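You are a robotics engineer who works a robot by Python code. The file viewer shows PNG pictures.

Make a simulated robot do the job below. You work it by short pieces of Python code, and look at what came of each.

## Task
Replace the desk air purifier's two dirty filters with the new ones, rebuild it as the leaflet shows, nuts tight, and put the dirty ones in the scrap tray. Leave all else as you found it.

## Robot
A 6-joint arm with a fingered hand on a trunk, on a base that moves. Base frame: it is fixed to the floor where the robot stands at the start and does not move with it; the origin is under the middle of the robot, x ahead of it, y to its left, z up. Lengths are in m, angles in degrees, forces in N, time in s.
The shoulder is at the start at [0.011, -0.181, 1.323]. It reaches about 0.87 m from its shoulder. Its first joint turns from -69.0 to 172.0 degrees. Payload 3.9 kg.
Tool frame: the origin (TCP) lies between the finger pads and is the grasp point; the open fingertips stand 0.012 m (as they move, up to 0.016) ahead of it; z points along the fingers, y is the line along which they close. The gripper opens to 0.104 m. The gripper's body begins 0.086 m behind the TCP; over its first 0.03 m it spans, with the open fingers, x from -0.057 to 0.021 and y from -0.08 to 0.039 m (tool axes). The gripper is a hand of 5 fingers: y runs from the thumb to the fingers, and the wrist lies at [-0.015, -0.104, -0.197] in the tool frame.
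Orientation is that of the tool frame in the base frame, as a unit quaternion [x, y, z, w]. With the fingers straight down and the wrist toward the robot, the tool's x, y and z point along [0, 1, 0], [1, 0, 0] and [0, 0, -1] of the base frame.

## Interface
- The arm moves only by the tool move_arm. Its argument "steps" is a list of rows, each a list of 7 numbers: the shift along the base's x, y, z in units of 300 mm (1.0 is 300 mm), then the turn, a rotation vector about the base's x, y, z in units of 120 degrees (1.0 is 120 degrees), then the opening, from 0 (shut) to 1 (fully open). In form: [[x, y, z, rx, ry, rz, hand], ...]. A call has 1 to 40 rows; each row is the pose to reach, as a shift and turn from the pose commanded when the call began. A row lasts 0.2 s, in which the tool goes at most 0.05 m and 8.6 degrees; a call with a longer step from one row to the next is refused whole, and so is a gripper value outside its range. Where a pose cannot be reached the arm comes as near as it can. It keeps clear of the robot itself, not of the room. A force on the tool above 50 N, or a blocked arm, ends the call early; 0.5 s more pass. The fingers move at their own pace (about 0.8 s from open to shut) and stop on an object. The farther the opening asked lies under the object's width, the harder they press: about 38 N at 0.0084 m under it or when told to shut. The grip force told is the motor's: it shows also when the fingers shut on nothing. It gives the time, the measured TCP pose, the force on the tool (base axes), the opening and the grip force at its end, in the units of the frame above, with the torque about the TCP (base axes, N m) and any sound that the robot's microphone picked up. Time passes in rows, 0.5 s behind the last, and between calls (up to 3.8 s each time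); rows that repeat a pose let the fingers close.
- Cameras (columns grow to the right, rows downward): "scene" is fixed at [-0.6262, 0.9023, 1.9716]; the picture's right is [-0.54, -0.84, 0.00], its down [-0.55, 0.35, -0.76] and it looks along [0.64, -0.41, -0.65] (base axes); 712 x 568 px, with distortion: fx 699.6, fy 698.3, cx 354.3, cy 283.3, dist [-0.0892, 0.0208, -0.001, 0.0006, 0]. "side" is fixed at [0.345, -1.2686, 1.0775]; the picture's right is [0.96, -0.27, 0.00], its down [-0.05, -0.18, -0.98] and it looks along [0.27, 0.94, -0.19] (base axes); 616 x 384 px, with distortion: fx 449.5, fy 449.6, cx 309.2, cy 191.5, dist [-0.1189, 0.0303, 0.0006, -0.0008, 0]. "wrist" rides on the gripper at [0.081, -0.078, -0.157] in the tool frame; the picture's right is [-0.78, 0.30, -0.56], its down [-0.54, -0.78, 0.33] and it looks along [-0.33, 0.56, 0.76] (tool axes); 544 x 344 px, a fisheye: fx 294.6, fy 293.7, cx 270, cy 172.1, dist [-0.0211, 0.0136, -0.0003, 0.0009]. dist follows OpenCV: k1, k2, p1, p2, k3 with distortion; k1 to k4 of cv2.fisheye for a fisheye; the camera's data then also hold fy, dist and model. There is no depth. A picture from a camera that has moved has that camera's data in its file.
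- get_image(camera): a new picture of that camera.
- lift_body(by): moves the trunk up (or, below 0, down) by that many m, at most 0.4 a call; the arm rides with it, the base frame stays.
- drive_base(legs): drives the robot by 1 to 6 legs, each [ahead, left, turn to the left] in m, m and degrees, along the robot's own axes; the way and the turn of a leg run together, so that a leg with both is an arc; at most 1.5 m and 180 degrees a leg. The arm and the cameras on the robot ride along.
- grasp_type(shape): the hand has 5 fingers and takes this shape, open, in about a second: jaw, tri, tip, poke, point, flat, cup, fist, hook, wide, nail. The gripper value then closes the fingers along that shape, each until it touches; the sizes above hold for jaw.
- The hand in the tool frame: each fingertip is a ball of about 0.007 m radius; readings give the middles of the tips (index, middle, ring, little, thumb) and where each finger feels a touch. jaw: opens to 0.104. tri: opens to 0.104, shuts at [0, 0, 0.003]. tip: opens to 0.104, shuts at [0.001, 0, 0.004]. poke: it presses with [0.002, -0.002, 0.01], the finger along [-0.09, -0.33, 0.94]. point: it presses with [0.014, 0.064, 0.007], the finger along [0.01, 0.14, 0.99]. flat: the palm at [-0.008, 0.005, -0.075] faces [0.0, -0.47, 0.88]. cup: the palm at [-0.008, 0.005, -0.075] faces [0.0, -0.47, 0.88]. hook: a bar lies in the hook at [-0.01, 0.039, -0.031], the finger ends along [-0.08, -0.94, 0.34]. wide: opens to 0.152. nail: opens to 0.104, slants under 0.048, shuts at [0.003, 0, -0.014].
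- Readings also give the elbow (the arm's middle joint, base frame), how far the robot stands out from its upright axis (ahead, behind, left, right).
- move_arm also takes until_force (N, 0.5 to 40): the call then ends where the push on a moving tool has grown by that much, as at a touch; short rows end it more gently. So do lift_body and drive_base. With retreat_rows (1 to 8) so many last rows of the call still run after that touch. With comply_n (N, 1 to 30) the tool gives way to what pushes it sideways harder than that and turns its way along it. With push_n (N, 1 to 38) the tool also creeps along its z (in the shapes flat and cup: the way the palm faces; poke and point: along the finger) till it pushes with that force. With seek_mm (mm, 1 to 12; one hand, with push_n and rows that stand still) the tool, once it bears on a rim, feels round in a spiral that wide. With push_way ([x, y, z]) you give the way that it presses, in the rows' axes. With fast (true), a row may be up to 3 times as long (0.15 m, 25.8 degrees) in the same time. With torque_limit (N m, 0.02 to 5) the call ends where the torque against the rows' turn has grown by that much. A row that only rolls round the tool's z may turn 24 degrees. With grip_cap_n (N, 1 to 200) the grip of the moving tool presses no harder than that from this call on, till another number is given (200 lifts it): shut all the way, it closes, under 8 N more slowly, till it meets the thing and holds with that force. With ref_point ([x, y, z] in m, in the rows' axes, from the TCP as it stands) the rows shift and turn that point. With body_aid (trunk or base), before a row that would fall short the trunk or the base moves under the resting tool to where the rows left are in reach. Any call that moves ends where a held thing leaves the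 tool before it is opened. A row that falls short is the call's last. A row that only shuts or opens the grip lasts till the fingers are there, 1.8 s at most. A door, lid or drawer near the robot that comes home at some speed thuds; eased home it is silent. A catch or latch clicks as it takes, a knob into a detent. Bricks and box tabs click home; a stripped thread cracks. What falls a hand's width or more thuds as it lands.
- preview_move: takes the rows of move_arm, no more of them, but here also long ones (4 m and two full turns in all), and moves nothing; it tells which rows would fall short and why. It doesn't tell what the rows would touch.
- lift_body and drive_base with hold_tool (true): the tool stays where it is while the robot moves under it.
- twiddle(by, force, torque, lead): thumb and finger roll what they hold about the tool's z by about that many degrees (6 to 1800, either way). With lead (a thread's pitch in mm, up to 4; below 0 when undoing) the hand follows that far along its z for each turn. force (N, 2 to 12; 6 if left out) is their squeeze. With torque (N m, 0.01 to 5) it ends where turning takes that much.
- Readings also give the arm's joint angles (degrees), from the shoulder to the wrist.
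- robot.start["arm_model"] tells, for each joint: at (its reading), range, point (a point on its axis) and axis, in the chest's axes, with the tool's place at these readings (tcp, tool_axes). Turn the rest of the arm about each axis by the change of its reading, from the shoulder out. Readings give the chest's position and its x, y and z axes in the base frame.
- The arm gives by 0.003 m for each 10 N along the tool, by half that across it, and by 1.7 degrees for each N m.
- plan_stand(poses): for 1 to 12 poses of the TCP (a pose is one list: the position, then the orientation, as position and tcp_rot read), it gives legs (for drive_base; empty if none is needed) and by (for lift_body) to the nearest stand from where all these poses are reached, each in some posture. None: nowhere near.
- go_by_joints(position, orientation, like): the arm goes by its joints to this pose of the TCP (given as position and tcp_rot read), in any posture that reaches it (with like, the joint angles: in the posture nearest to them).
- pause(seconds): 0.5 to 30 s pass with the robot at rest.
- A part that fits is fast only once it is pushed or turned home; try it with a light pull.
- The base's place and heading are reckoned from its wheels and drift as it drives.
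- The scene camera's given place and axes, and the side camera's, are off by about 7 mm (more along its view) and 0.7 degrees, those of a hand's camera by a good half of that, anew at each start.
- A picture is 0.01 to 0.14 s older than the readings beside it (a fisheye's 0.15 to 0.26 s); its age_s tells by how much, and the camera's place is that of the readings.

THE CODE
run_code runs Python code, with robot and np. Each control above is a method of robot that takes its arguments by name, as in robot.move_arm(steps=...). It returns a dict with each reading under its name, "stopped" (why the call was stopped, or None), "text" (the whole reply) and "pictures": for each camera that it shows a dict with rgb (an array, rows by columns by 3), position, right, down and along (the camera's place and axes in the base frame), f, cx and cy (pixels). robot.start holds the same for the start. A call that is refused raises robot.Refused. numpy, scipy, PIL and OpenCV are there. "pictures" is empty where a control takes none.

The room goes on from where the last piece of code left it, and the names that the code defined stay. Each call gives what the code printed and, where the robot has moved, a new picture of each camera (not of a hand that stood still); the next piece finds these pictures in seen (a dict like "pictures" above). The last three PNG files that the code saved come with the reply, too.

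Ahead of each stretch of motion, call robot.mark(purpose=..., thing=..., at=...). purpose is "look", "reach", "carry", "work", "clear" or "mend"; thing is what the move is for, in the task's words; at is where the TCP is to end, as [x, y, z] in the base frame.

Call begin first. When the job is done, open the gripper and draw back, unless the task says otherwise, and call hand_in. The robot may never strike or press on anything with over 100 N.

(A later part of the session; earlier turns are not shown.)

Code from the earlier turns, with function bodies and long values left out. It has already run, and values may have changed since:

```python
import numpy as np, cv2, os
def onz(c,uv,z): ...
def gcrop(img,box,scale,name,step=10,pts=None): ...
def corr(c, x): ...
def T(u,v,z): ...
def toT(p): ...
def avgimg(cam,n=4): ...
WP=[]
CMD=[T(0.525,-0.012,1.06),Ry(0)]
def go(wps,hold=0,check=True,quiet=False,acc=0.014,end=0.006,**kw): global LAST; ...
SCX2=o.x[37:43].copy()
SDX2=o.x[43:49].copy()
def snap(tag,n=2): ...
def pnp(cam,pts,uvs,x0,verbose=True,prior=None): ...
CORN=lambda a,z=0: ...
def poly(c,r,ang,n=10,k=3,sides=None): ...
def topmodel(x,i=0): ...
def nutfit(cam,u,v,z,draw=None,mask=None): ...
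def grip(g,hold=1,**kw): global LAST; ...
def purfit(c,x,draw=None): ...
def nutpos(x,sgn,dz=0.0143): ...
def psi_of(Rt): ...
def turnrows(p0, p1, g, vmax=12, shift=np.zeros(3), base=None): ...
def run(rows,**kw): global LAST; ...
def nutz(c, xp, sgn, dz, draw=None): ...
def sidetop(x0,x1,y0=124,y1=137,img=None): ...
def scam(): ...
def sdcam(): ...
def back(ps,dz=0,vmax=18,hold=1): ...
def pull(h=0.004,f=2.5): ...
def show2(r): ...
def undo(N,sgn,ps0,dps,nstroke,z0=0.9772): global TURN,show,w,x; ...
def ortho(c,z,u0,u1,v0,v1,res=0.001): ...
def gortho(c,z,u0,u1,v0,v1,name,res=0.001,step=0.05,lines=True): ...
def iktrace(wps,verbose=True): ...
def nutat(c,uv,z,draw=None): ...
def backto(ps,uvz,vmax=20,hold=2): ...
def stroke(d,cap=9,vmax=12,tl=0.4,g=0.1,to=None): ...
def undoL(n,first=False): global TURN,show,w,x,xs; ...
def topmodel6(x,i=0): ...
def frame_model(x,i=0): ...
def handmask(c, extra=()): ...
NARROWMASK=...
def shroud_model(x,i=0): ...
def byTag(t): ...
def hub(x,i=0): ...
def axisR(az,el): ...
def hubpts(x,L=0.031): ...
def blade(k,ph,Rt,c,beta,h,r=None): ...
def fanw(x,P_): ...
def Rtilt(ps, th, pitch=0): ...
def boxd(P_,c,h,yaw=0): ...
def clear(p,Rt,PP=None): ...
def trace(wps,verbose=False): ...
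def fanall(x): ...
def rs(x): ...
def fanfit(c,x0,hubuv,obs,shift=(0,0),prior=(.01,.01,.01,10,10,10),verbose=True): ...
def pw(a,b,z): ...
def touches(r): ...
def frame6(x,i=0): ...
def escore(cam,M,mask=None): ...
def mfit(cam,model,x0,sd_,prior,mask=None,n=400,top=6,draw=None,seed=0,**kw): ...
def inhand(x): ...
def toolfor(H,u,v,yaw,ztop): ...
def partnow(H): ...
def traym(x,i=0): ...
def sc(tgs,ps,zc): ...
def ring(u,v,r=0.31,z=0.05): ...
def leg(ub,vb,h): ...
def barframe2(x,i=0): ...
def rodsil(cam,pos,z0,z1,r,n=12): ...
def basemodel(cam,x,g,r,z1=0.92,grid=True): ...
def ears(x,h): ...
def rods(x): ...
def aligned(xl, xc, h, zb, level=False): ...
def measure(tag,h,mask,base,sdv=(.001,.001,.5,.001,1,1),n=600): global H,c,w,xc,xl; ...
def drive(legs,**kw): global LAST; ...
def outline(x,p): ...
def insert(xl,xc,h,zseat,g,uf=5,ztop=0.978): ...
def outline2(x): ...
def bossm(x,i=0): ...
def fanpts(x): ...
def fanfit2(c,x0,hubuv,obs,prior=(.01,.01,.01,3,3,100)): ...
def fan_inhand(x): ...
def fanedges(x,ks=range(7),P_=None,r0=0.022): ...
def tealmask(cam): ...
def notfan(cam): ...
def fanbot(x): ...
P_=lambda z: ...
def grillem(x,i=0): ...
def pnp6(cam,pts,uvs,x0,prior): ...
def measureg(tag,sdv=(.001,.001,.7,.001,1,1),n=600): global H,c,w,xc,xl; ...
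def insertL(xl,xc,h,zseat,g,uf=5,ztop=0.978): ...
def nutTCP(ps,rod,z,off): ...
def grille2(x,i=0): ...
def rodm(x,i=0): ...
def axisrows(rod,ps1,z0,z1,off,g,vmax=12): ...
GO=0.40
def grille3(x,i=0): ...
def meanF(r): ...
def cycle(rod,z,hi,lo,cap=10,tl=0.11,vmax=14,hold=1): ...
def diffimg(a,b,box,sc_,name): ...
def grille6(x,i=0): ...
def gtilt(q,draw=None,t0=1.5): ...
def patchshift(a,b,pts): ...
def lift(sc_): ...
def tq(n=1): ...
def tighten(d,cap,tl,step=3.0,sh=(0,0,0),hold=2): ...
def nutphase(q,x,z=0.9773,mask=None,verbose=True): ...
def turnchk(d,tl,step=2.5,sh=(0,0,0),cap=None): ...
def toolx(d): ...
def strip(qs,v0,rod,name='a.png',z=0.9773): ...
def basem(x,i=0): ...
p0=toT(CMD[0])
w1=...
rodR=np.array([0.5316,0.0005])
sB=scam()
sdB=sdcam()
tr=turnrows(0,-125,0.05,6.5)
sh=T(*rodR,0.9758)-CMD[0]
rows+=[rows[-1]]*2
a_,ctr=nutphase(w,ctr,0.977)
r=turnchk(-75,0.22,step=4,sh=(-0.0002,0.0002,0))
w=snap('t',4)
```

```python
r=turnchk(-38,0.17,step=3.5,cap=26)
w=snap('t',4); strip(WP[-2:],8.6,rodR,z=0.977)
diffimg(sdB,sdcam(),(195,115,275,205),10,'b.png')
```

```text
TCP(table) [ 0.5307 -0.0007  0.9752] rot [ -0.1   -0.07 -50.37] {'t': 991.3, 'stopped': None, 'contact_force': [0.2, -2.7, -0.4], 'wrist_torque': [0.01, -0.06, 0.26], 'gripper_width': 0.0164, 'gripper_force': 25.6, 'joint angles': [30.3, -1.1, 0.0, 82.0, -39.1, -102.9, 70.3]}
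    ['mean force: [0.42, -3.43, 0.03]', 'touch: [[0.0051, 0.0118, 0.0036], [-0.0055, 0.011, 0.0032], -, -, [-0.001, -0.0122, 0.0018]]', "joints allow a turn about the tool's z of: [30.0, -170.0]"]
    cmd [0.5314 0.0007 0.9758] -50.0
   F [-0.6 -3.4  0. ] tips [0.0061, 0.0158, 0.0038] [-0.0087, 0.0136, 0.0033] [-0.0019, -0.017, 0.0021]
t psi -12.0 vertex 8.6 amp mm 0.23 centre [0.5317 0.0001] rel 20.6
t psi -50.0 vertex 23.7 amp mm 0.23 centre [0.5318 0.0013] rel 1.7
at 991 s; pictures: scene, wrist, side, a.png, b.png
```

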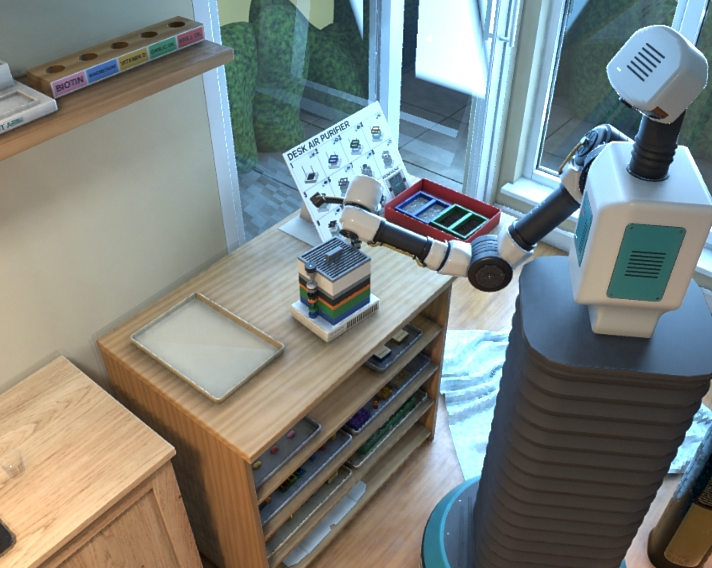

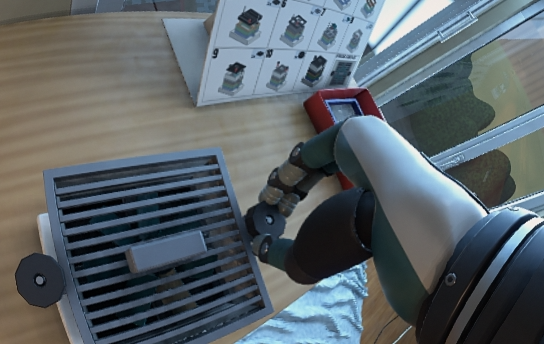

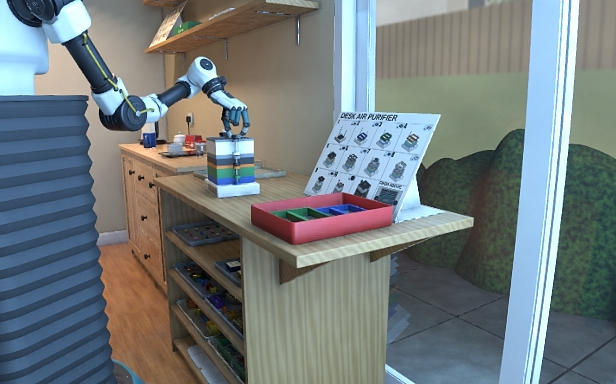

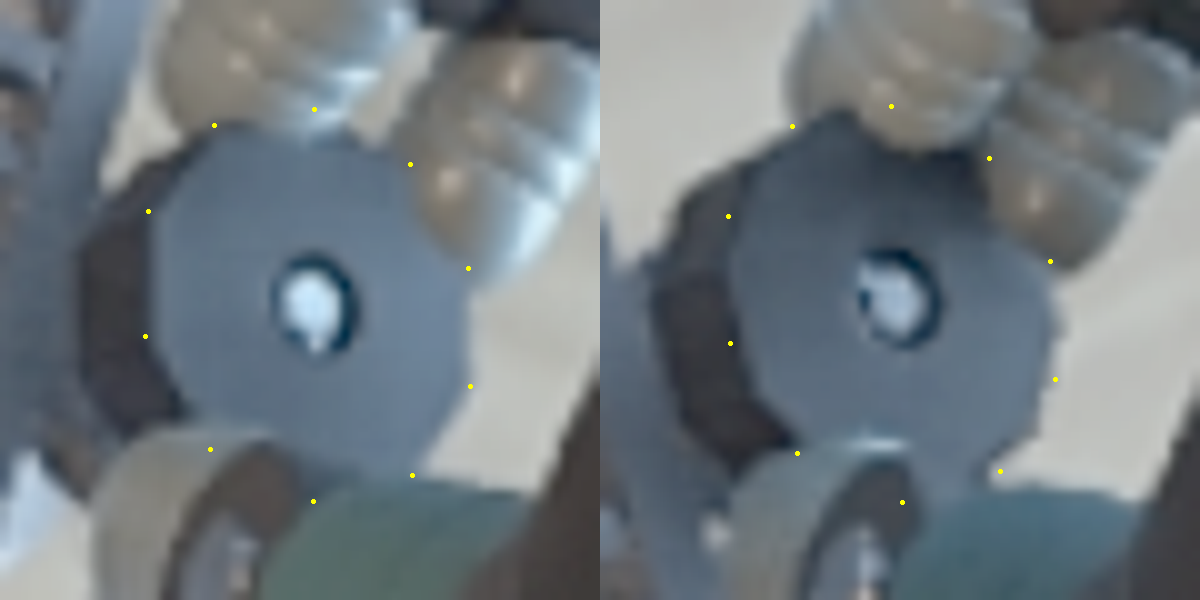

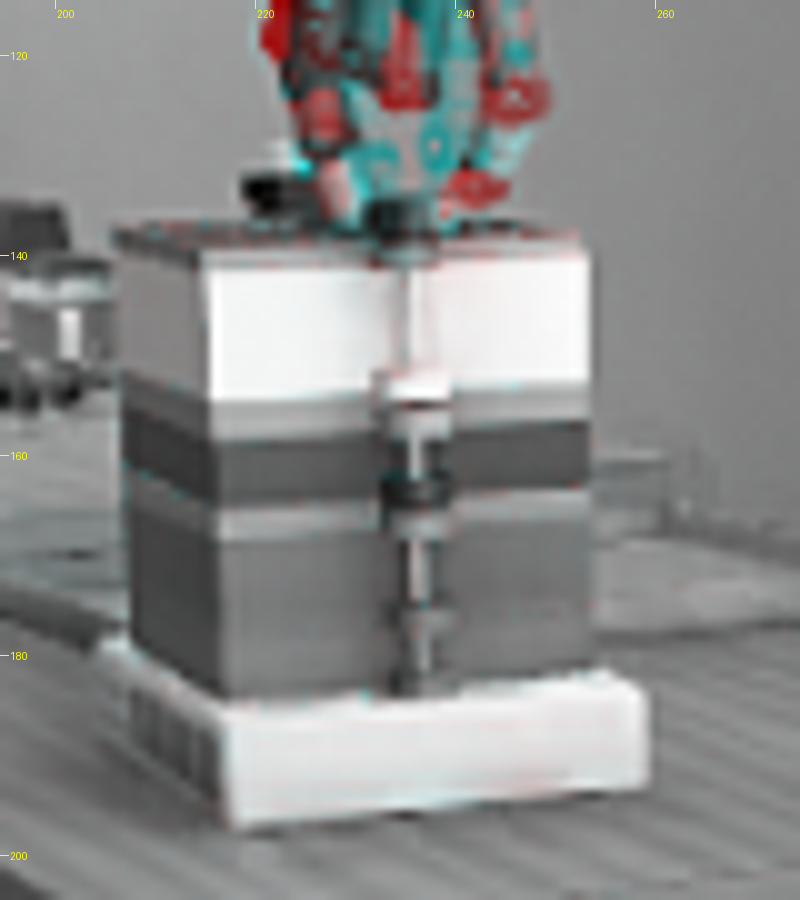

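```python
sh=T(0.5314,0.0005,0.9756)-CMD[0]
rows=[[0,0,0,0,0,0,GO]]+turnrows(0,47-psi_of(CMD[1]),GO,20,sh); rows+=[rows[-1]]*2
r=run(rows); assert r['stopped'] is None
w=snap('t3',5); a_,ctr=nutphase(w,rodR,0.977); a_,ctr=nutphase(w,ctr,0.977); print(touches(r))
r=run([[0,0,0,0,0,0,0.0]]*3,grip_cap_n=25); print(meanF(r),r['fingertips'])
assert np.linalg.norm(meanF(r)[:2])<4.5
r=turnchk(-30,0.36,step=3,sh=toolx(0.0005))
w=snap('t',4); strip(WP[-2:],a_,rodR,z=0.977)
diffimg(sdB,sdcam(),(195,115,275,205),10,'b.png')
```

```text
TCP(table) [ 0.5307 -0.0006  0.9763] rot [-0.1  -0.07 46.27] {'t': 994.6, 'stopped': None, 'contact_force': [-0.5, -0.7, 0.2], 'wrist_torque': [0.01, -0.01, -0.01], 'gripper_width': 0.0428, 'gripper_force': 0.0, 'joint angles': [17.6, 25.5, 0.0, 104.7, 32.7, -83.6, -6.4]}
    ['mean force: [0.27, 0.17, 0.12]', "joints allow a turn about the tool's z of: [120.0, -70.0]"]
    cmd [0.5314 0.0005 0.9756] 47.0
t3 psi 47.0 vertex 23.0 amp mm 0.15 centre [0.5316 0.0001] rel 12.0
t3 psi 47.0 vertex 24.1 amp mm 0.17 centre [0.5316 0.    ] rel 13.1
[]
TCP(table) [ 0.5309 -0.0002  0.9758] rot [ 0.07 -0.1  46.27] {'t': 996.7, 'stopped': None, 'contact_force': [-0.5, 1.2, 0.6], 'wrist_torque': [0.03, -0.03, -0.02], 'gripper_width': 0.0181, 'gripper_force': 20.9, 'joint angles': [17.5, 25.5, 0.0, 104.6, 32.7, -83.5, -6.3]}
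    ['mean force: [0.12, 0.94, 0.17]', 'touch: [[0.0064, 0.0121, 0.004], [-0.0056, 0.0115, 0.0047], -, -, [-0.0008, -0.0126, 0.0031]]', "joints allow a turn about the tool's z of: [120.0, -70.0]"]
    cmd [0.5314 0.0005 0.9756] 47.0
[0.3986 0.8597 0.17  ] [[0.0092, 0.0161, 0.0047], [-0.0084, 0.0157, 0.0046], [-0.0243, -0.006, -0.0638], [-0.0365, -0.007, -0.069], [-0.0001, -0.0177, 0.0038]]
TCP(table) [ 0.5307 -0.0003  0.9762] rot [ 0.    0.   16.96] {'t': 1000.8, 'stopped': None, 'contact_force': [1.1, 0.8, -2.2], 'wrist_torque': [0.06, -0.05, 0.26], 'gripper_width': 0.0164, 'gripper_force': 24.9, 'joint angles': [17.6, 14.3, 0.0, 105.4, 4.5, -86.7, 16.2]}
    ['mean force: [0.0, 0.86, -0.01]', 'touch: [[0.0056, 0.0124, 0.0043], [-0.0088, 0.0106, 0.0038], -, -, [0.0003, -0.0131, 0.0022]]', "joints allow a turn about the tool's z of: [90.0, -100.0]"]
    cmd [0.531  0.0008 0.9756] 17.0
   F [ 0.3  0.8 -0. ] tips [0.0075, 0.0158, 0.0047] [-0.01, 0.0156, 0.0044] [-0.0013, -0.0177, 0.0023]
t3 psi 47.0 vertex 23.0 amp mm 0.15 centre [0.5316 0.0001] rel 12.0
t psi 17.0 vertex 3.5 amp mm 0.32 centre [0.532  0.0005] rel 22.5
at 1001 s; pictures: scene, wrist, side, a.png, b.png
```

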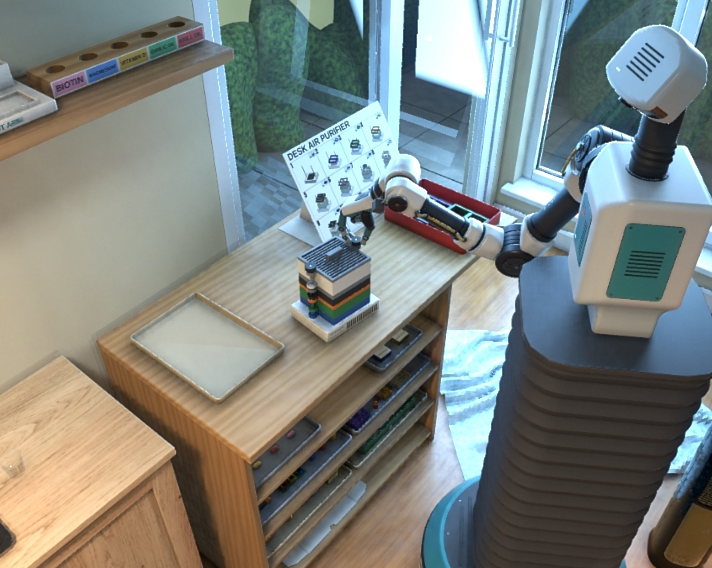

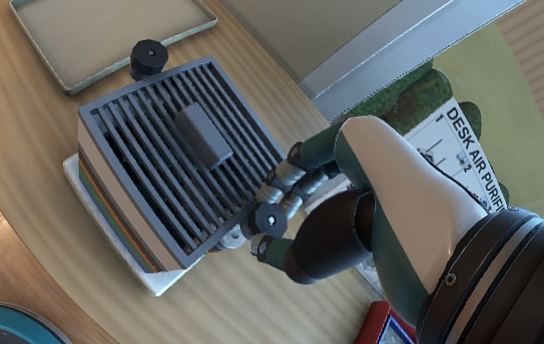

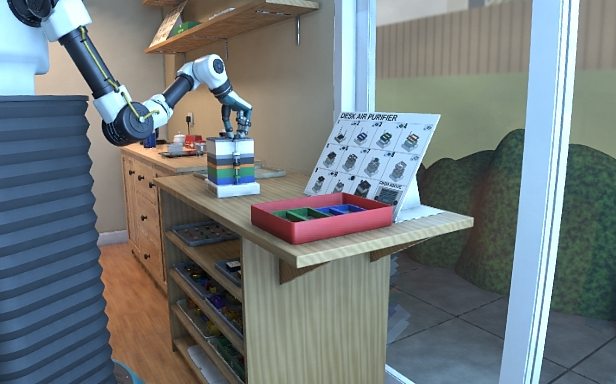

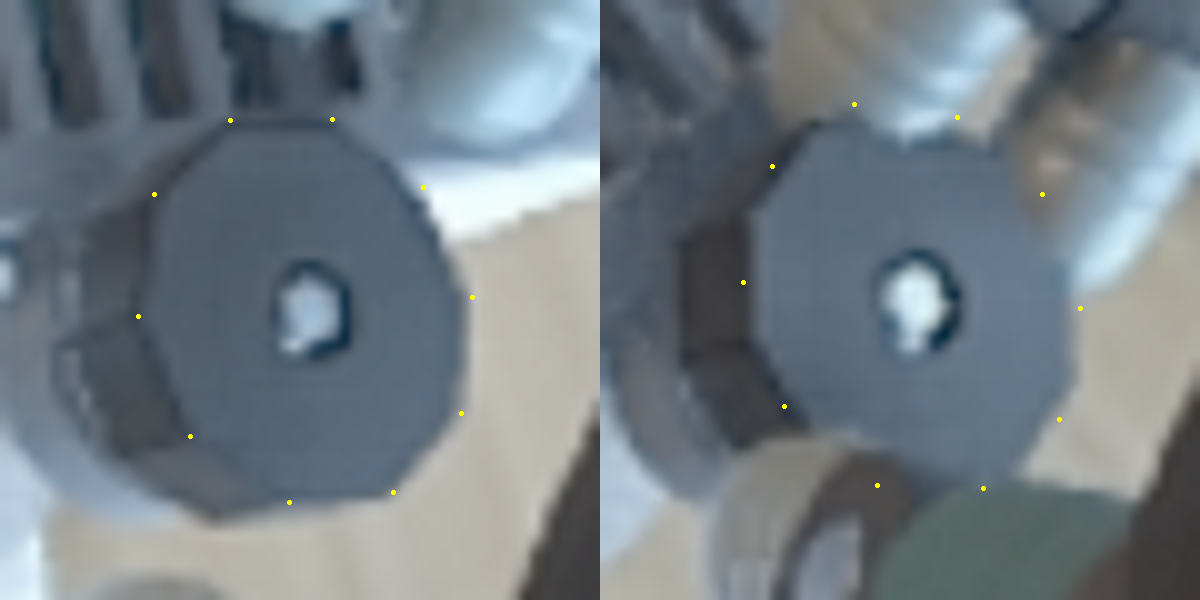

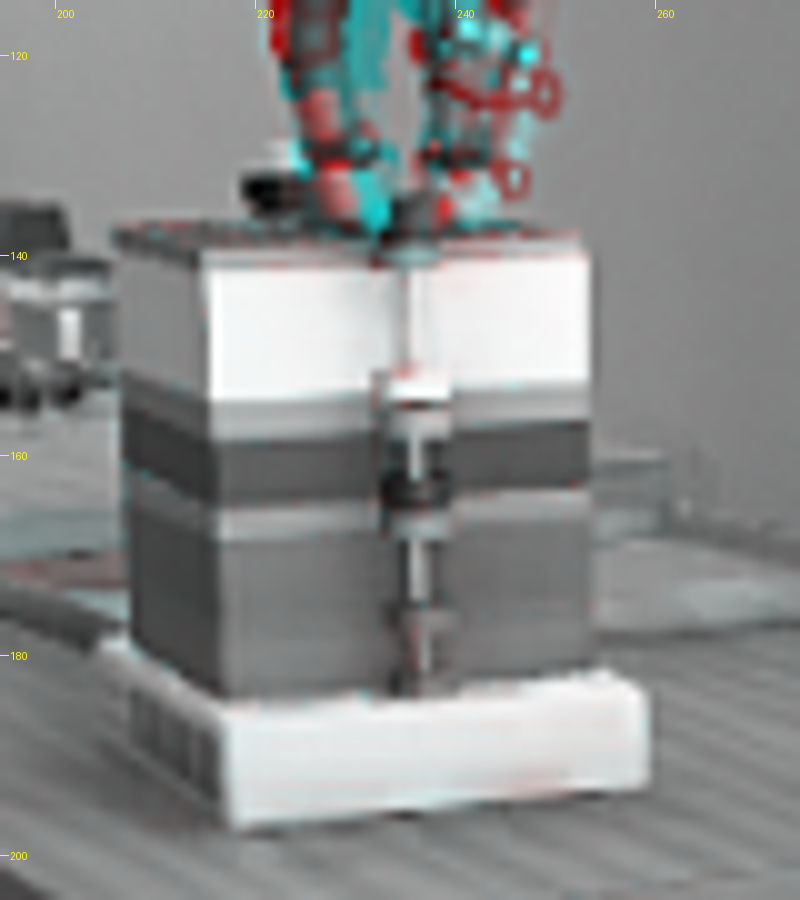

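```python
r=turnchk(-36,0.10,step=2.5,cap=29)
w=snap('t',4); strip(WP[-2:],3.5,rodR,z=0.977)
diffimg(sdB,sdcam(),(195,115,275,205),10,'b.png')
```

```text
TCP(table) [ 0.5318 -0.0037  0.9763] rot [ 0.14 -0.19  3.43] {'t': 1002.9, 'stopped': 'stopped in row 7: the torque grew by the amount asked; the commanded pose is now the measured one', 'contact_force': [1.6, -5.3, 0.1], 'wrist_torque': [0.08, -0.05, 0.2], 'gripper_width': 0.0138, 'gripper_force': 28.4, 'joint angles': [18.9, 9.6, 0.0, 103.1, -7.5, -88.5, 25.8]}
    ['touch: [[0.0094, 0.0122, 0.0038], [-0.0059, 0.0103, 0.0027], -, -, [0.0027, -0.0139, 0.0023]]', "joints allow a turn about the tool's z of: [80.0, -120.0]", 'stopped in row 7: the torque grew by the amount asked; the commanded pose is now the measured one']
    cmd [0.5306 0.0004 0.9742] 3.4
   F [-0.1 -5.5  0.1] tips [0.0094, 0.0151, 0.0033] [-0.008, 0.0145, 0.003] [0.0016, -0.0178, 0.0027]
t psi 17.0 vertex 3.5 amp mm 0.32 centre [0.532  0.0005] rel 22.5
t psi 3.4 vertex 5.6 amp mm 0.43 centre [0.5319 0.0006] rel 2.2
at 1003 s; pictures: scene, wrist, side, a.png, b.png
```

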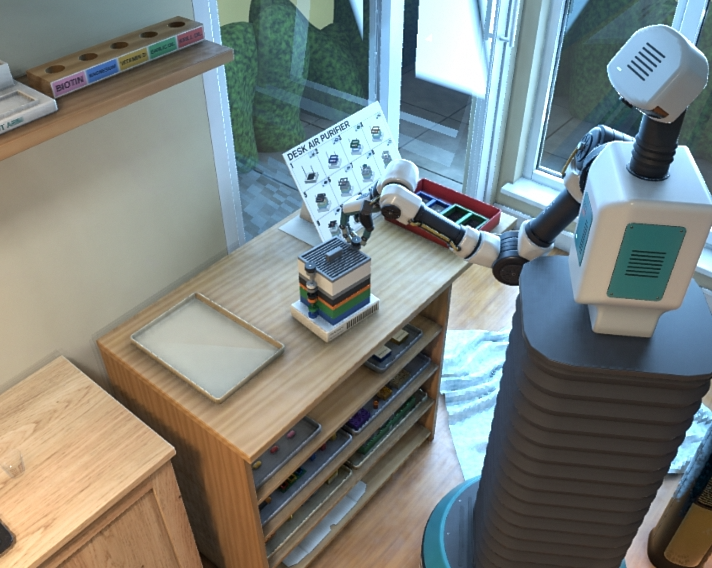

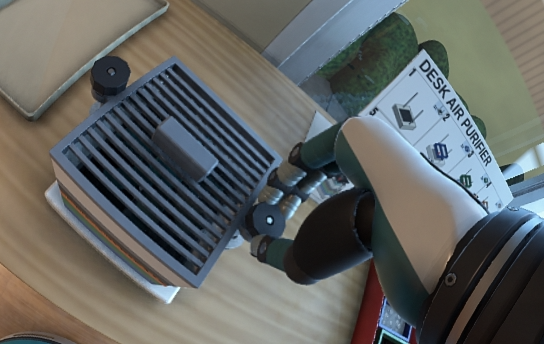

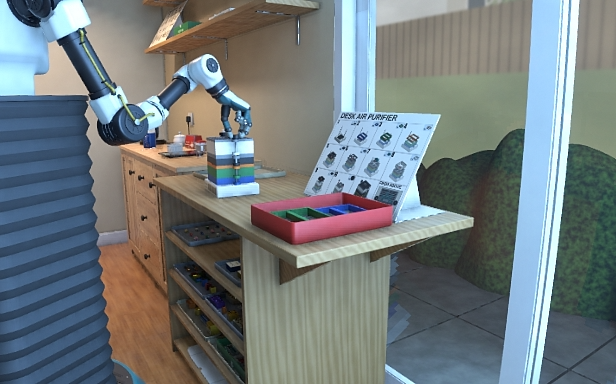

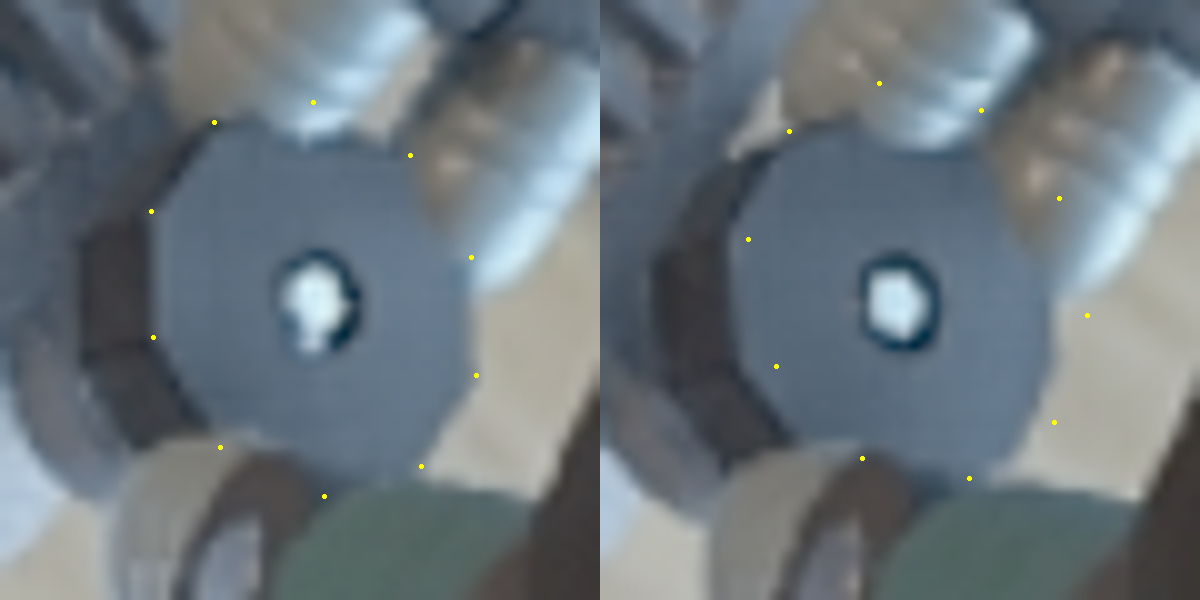

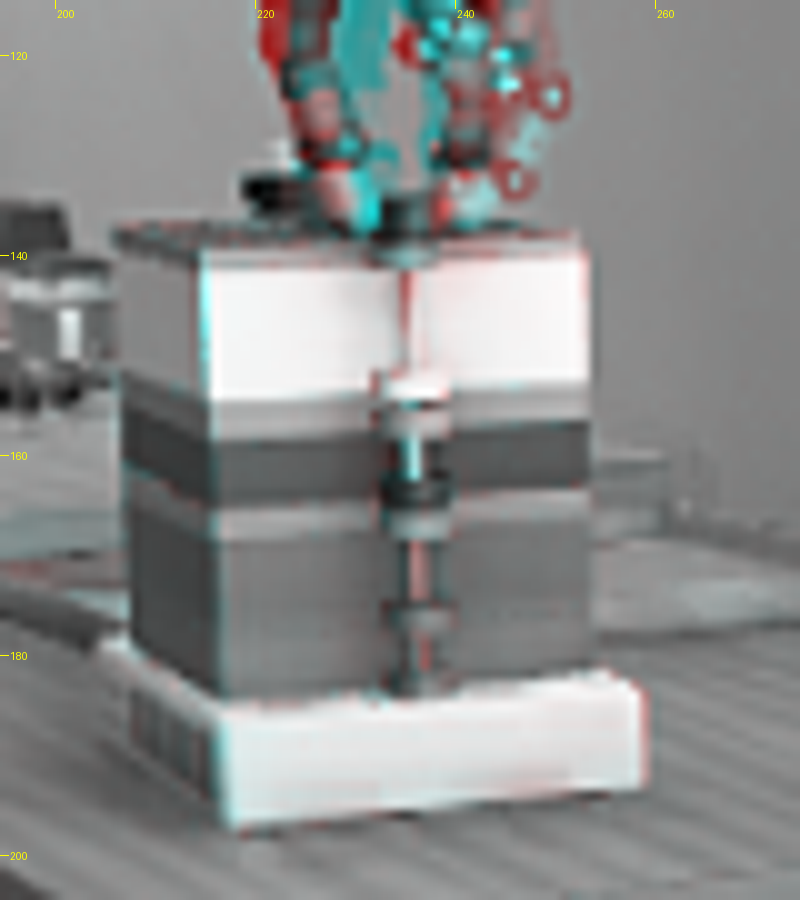

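```python
r=turnchk(-17,0.17,step=2.5,sh=(0,-0.0013,0))
w=snap('t',4); strip(WP[-2:],3.5,rodR,z=0.977)
diffimg(sdB,sdcam(),(195,115,275,205),10,'b.png')
```

```text
TCP(table) [ 0.5281 -0.0058  0.9797] rot [ -0.26  -0.62 -13.95] {'t': 1005.3, 'stopped': None, 'contact_force': [-1.9, -11.2, 3.1], 'wrist_torque': [-0.02, -0.09, -0.01], 'gripper_width': 0.0128, 'gripper_force': 29.2, 'joint angles': [21.5, 4.5, 0.0, 98.6, -21.7, -91.8, 38.8]}
    ['mean force: [-2.54, -9.89, 1.16]', 'touch: [[0.0117, 0.0125, 0.0039], -, -, -, [0.0063, -0.0107, 0.0027]]', "joints allow a turn about the tool's z of: [60.0, -130.0]"]
    cmd [ 0.5306 -0.0009  0.9742] -13.6
   F [-5.4 -8.7  1.2] tips [0.011, 0.0164, 0.0047] [-0.0096, 0.0042, -0.0005] [0.0033, -0.0142, 0.0018]
t psi 3.4 vertex 5.6 amp mm 0.43 centre [0.5319 0.0006] rel 2.2
t psi -13.6 vertex 24.1 amp mm 0.32 centre [0.5311 0.0003] rel 1.7
at 1005 s; pictures: scene, wrist, side, a.png, b.png
```

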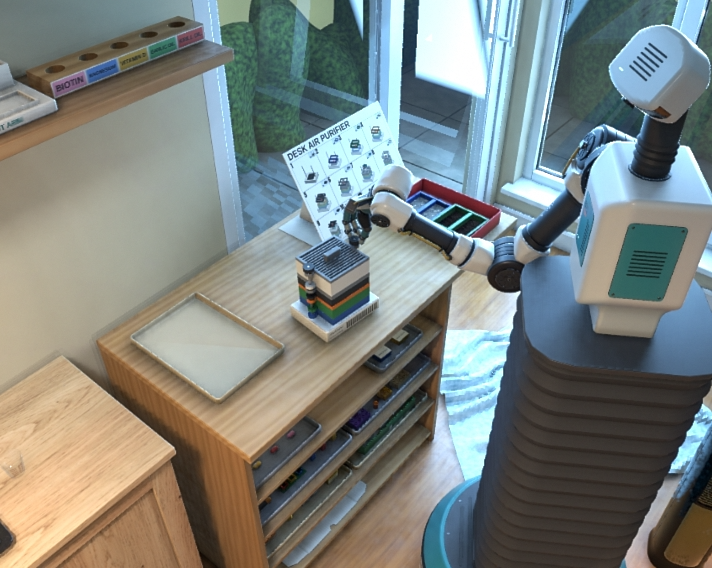

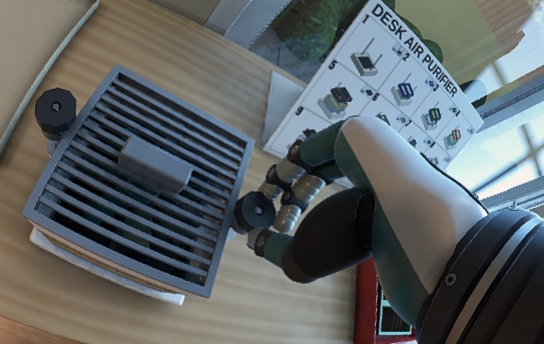

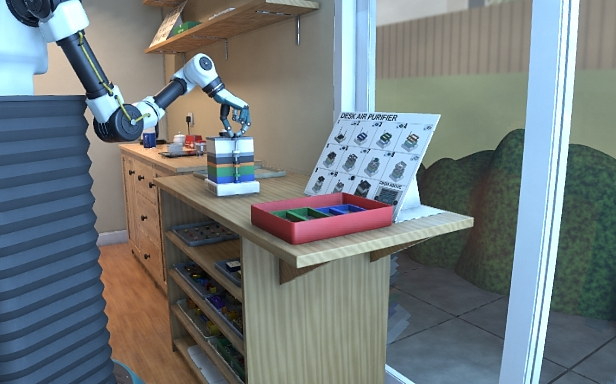

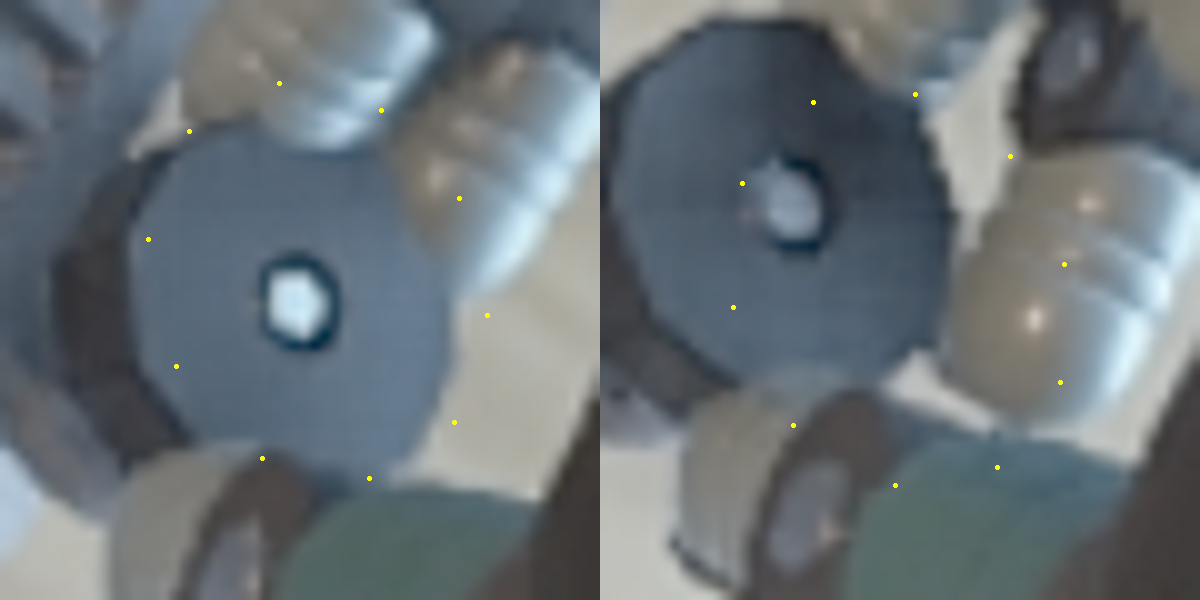

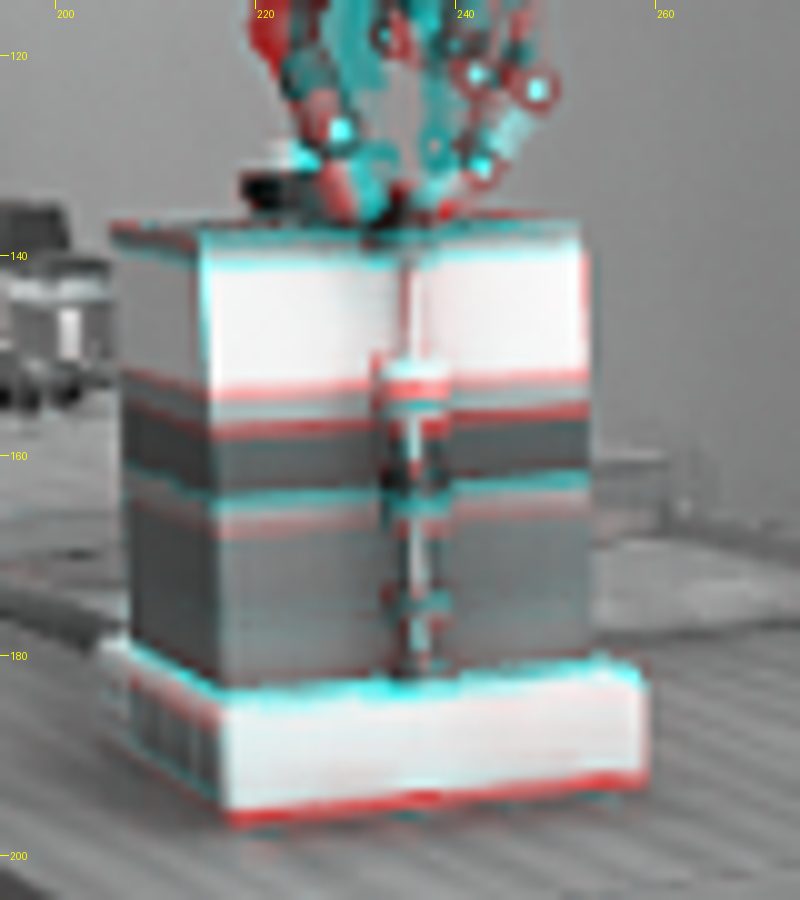

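```python
robot.mark(purpose="mend",thing="right nut (fingers slid, purifier leaning)",at=[float(v) for v in T(0.5306,-0.001,0.978)])
rows=[]
for k,g in enumerate([0.10,0.13,0.16,0.19,0.22,0.26,0.30,0.35,0.42,0.42,0.42]):
    f=min(1,(k+1)/6)
    rows.append(list(T(0,-0.001*f,0.003*f)/0.3)+[0,0,0,g])
r=run(rows,grip_cap_n=14); print(meanF(r),touches(r),r['fingertips'])
w=snap('R free',6)
a_,ctr=nutphase(w,toT(onz(w['cam'],(268,218),0.977)[0])[:2],0.977)
gcrop(w['cam']['rgb'],(220,170,320,270),9,'a.png',step=10)
diffimg(sdB,sdcam(),(195,115,275,205),10,'b.png')
diffimg(sB,scam(),(280,230,390,350),8,'c.png')
```

```text
TCP(table) [ 0.5313 -0.0018  0.9775] rot [ -0.02  -0.16 -13.95] {'t': 1009.4, 'stopped': None, 'contact_force': [0.6, 0.3, 0.8], 'wrist_torque': [-0.03, -0.03, -0.02], 'gripper_width': 0.0419, 'gripper_force': 0.0, 'joint angles': [21.7, 4.5, 0.0, 98.4, -21.3, -91.9, 38.9]}
    ['mean force: [0.08, 0.23, -0.28]', "joints allow a turn about the tool's z of: [60.0, -130.0]"]
    cmd [ 0.5306 -0.0019  0.9772] -13.6
[ 0.1458  0.195  -0.28  ] [] [[0.0086, 0.0281, 0.0037], [-0.0085, 0.0299, 0.0035], [-0.0247, -0.007, -0.0563], [-0.0364, -0.0091, -0.0618], [0.0004, -0.0303, 0.0033]]
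R free psi -13.6 vertex 2.8 amp mm 0.04 centre [ 0.5325 -0.0005] rel 16.3
at 1009 s; pictures: scene, wrist, side, a.png, b.png, c.png
```

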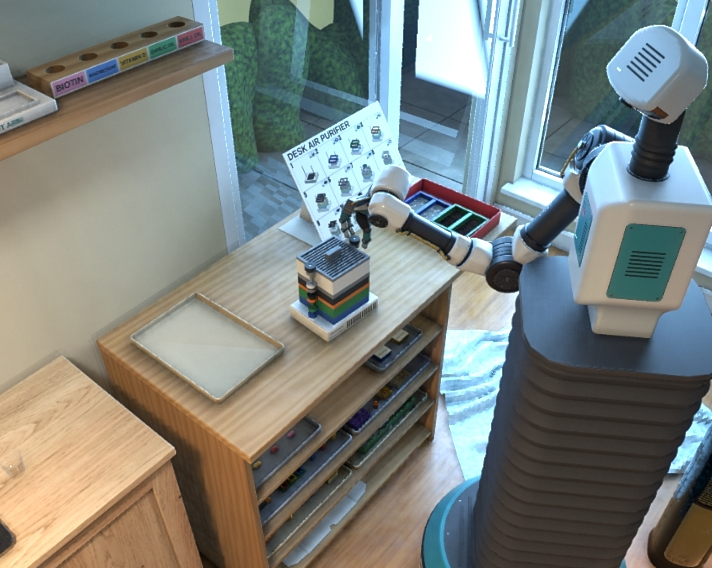

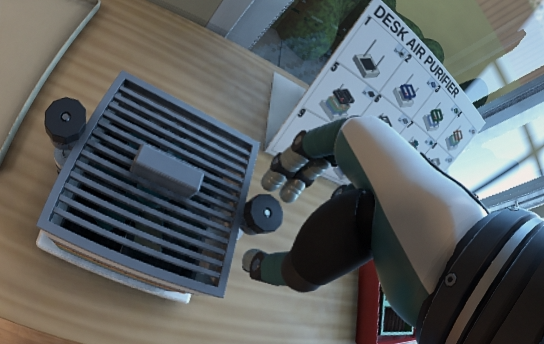

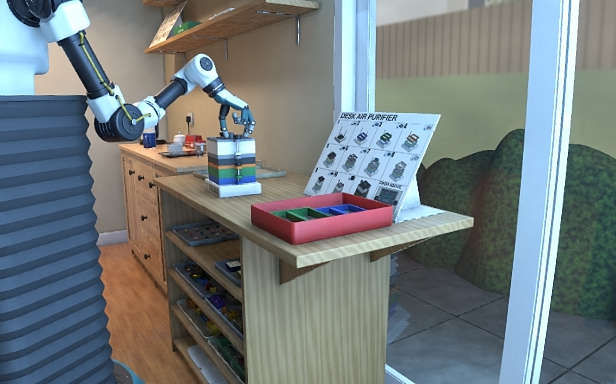

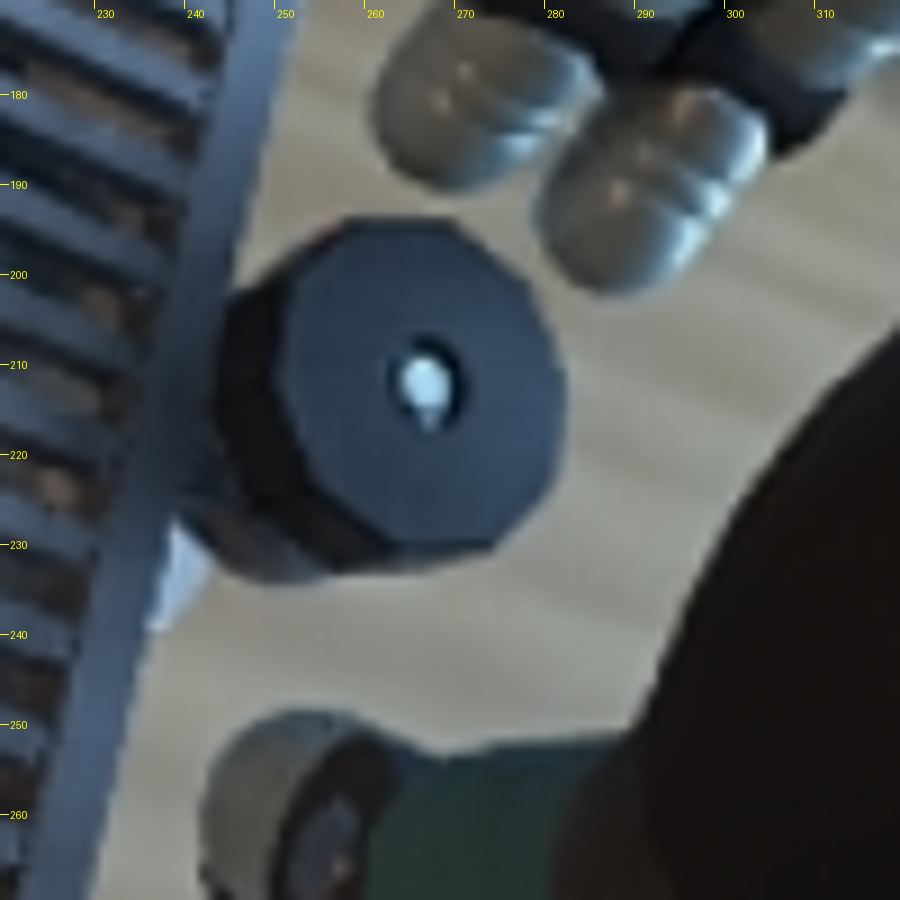

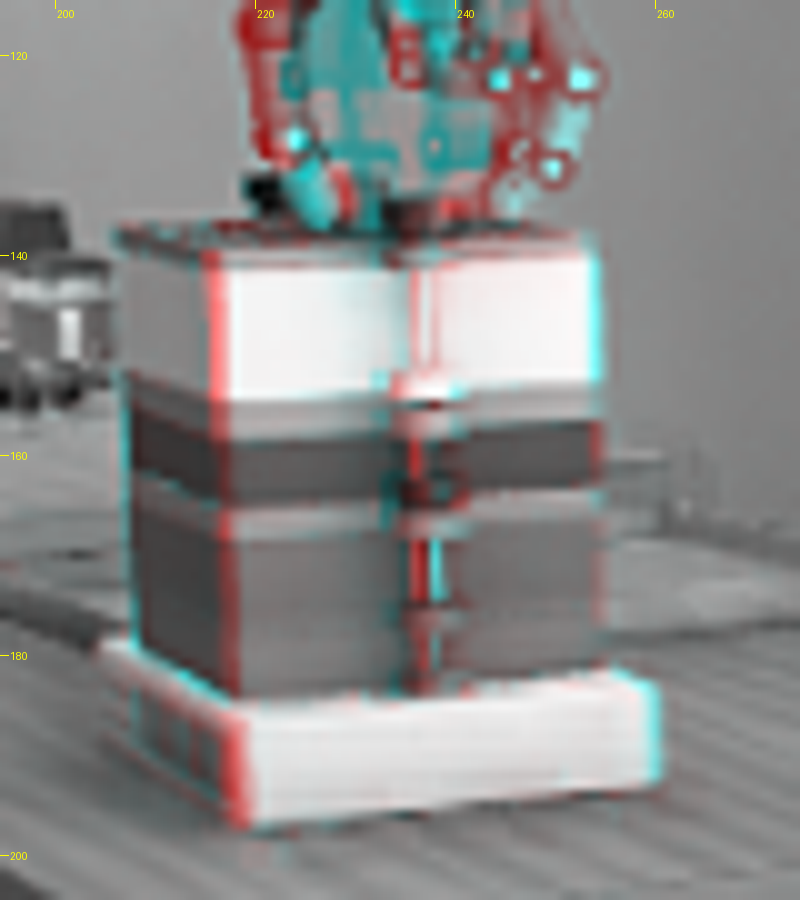

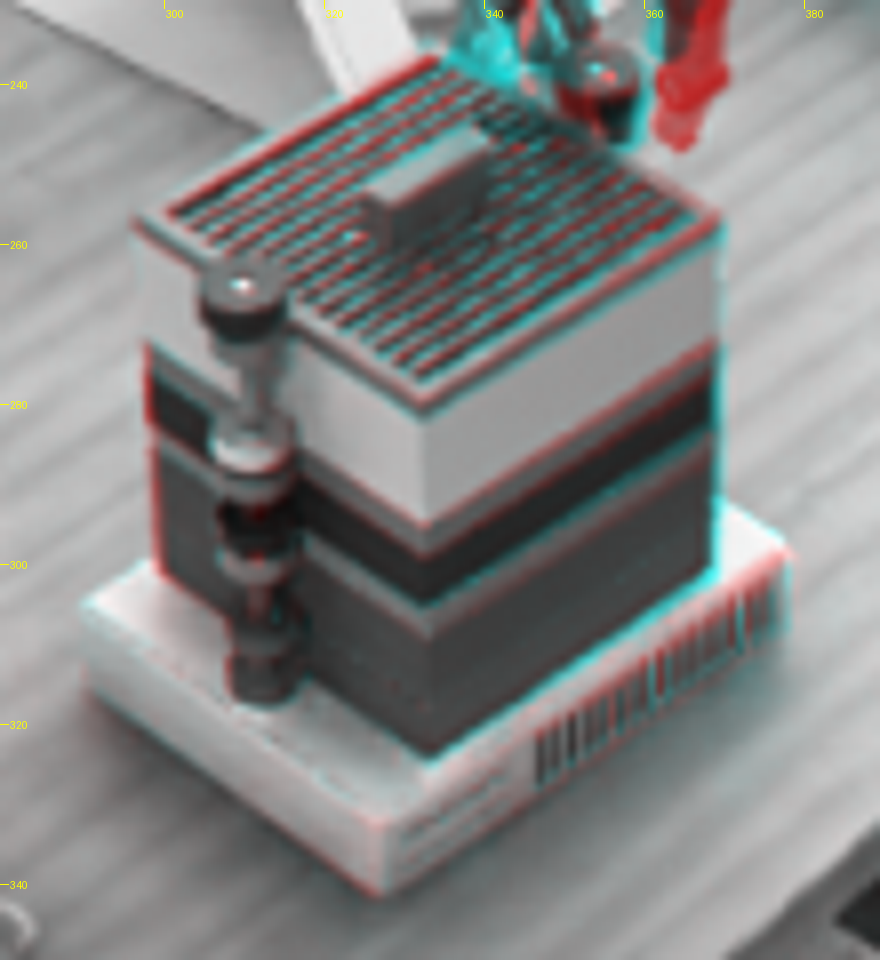

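```python
c=w['cam']
p=toT(onz(c,(266.5,212),0.977)[0])[:2]
a_,ctr=nutphase(w,p,0.977); a_,ctr=nutphase(w,ctr,0.977); nR2=(a_,ctr)
pl=toT(onz(c,(64.5,117),0.977)[0])[:2]; print(pl)
al,ctl=nutphase(w,pl,0.977); al,ctl=nutphase(w,ctl,0.977)
yaw=np.degrees(np.arctan2(-(ctl[0]-ctr[0]),ctl[1]-ctr[1])); print('centre',(ctl+ctr)/2,'yaw',yaw,np.linalg.norm(ctl-ctr))
xg=mfit(c,grille6,[*((ctl+ctr)/2),yaw,0.9635,0,0],(.001,.001,.5,.001,.5,.3),[.01,.01,5,.01,5,5],NARROWMASK,n=800,draw='b.png'); print(ears(xg,0))
q=byTag('L done'); nutphase(q,nutphase(q,[0.5486,0.1452],0.977)[1],0.977)
for tg in ('t3',):
    q=byTag(tg); xq=mfit(q['cam'],grille6,[0.540,0.0728,-6.7,0.9635,0,0],(.001,.001,.5,.001,.5,.3),[.01,.01,5,.01,5,5],NARROWMASK,n=800)
```

```text
R free psi -13.6 vertex 34.2 amp mm 0.22 centre [0.536  0.0006] rel 11.8
R free psi -13.6 vertex 34.4 amp mm 0.21 centre [0.536  0.0006] rel 12.0
[0.5488 0.1447]
R free psi -13.6 vertex 25.9 amp mm 0.28 centre [0.5494 0.1447] rel 3.5
R free psi -13.6 vertex 26.5 amp mm 0.29 centre [0.5494 0.1447] rel 4.0
centre [0.5427 0.0726] yaw -5.314548312126835 0.1447026496520681
score 6.13 fit n 89 med 0.14 inl 0.91 x [ 0.542   0.0726 -5.2332  0.9625  0.285   0.0014]
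[[0.5486 0.145  0.9629]
 [0.5353 0.0002 0.9622]]
L done psi -10.0 vertex 22.6 amp mm 0.22 centre [0.5485 0.1441] rel 32.6
L done psi -10.0 vertex 26.4 amp mm 0.28 centre [0.5484 0.1441] rel 0.4
score 6.46 fit n 65 med 0.18 inl 0.94 x [ 0.5386  0.072  -6.8335  0.9637 -0.0616  0.4326]
at 1009 s; pictures: b.png
```

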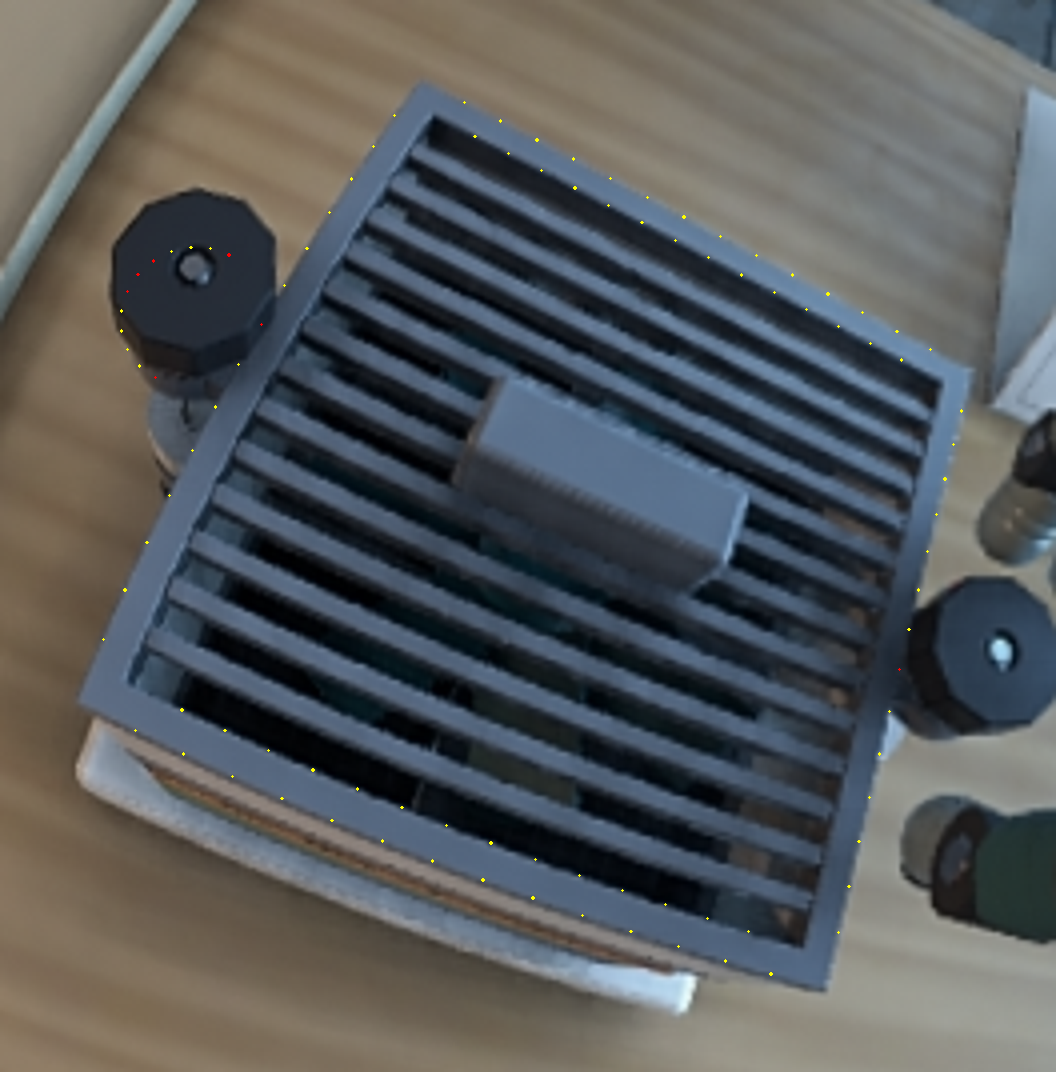

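```python
PC=np.array([0.5425,0.0726]); PY=-5.3
p0=toT(CMD[0])
w1=[((p0[0],p0[1],1.02),-13.6,0.5,0.02,0.02),((0.50,-0.04,1.10),-13.6,1.0,0.04)]
o=trace(w1,True)
w2=[((p0[0],p0[1],1.02),-13.6,0.5,0.02,0.02),((0.53,-0.03,1.13),-13.6,1.0,0.04)]
o=trace(w2,True)
```

```text
[ 0.531 -0.002  0.991] [ 23.   5.  99. -20. -94.  38.] 0.117 rodR 0.053
[ 0.53  -0.003  1.011] [ 25.   5. 100. -20. -97.  37.] 0.114 rodR 0.071
[ 0.523 -0.011  1.039] [  26.    7.  104.  -19. -102.   35.] 0.107 rodR 0.099
[ 0.512 -0.025  1.069] [  27.    9.  110.  -17. -108.   34.] 0.095 rodR 0.133
[ 0.504 -0.035  1.09 ] [  28.   10.  113.  -16. -112.   33.] 0.086 rodR 0.156
[ 0.5  -0.04  1.1 ] [  29.   11.  114.  -15. -115.   32.] 0.082 rodR 0.167
ik: rows 6 err 0.0000 s 0.082 dq 6 q2 5..11 {'rodL': 0.144, 'rodR': 0.053, 'pur': 0.068, 'table': 0.235, 'R3': 0.226, 'tray': 0.329, 'leaf': 0.338}
[ 0.531 -0.002  0.99 ] [ 23.   5.  99. -20. -93.  38.] 0.117 rodR 0.052
[ 0.531 -0.002  1.008] [ 24.   5. 100. -20. -96.  37.] 0.115 rodR 0.068
[ 0.531 -0.006  1.034] [  27.    6.  102.  -19. -100.   36.] 0.111 rodR 0.093
[ 0.53  -0.014  1.068] [  30.    8.  105.  -18. -106.   34.] 0.104 rodR 0.127
[ 0.53  -0.022  1.099] [  33.   10.  106.  -17. -110.   32.] 0.098 rodR 0.159
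[ 0.53  -0.027  1.12 ] [  36.   11.  107.  -16. -113.   31.] 0.094 rodR 0.18
[ 0.53 -0.03  1.13] [  37.   11.  107.  -15. -115.   31.] 0.093 rodR 0.191
ik: rows 7 err 0.0000 s 0.093 dq 5 q2 5..11 {'rodL': 0.143, 'rodR': 0.052, 'pur': 0.067, 'table': 0.234, 'R3': 0.225, 'tray': 0.335, 'leaf': 0.489}
at 1009 s; pictures: none, as the robot has not moved
```

```python
pe=(0.525,-0.07,1.095)
w1=[((p0[0],p0[1],1.02),-13.6,0.5,0.02,0.02),(pe,-10,1.0,0.04)]
o=trace(w1)
robot.mark(purpose="clear",thing="right nut",at=[float(v) for v in T(*pe)])
r=go(w1,hold=1,grip_cap_n=200)
w=snap('final',5); c=w['cam']
s2=corr(avgimg('scene',6),SCX2); sd2=corr(avgimg('side',6),SDX2)
gcrop(s2['rgb'],(260,160,520,350),5,'a.png',step=40)
gcrop(sd2['rgb'],(190,100,460,260),5,'b.png',step=40)
st=robot.start['pictures']['scene']
diffimg(st,s2,(0,0,712,568),1.8,'c.png')
```

```text
ik: rows 6 err 0.0000 s 0.073 dq 6 q2 5..22 {'rodL': 0.144, 'rodR': 0.054, 'pur': 0.069, 'table': 0.235, 'R3': 0.226, 'tray': 0.292, 'leaf': 0.305}
TCP(table) [ 0.5236 -0.0706  1.0944] rot [-0.09 -0.07 -9.9 ] {'t': 1010.9, 'stopped': None, 'contact_force': [0.5, 0.0, 1.0], 'wrist_torque': [0.0, 0.02, 0.01], 'gripper_width': 0.1016, 'gripper_force': 0.1, 'joint angles': [26.6, 20.9, 0.0, 114.9, -3.2, -111.9, 35.2]}
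    ["joints allow a turn about the tool's z of: [10.0, -120.0]"]
    cmd [ 0.525 -0.07   1.095] rows 7
at 1011 s; pictures: scene, wrist, side, a.png, b.png, c.png
```

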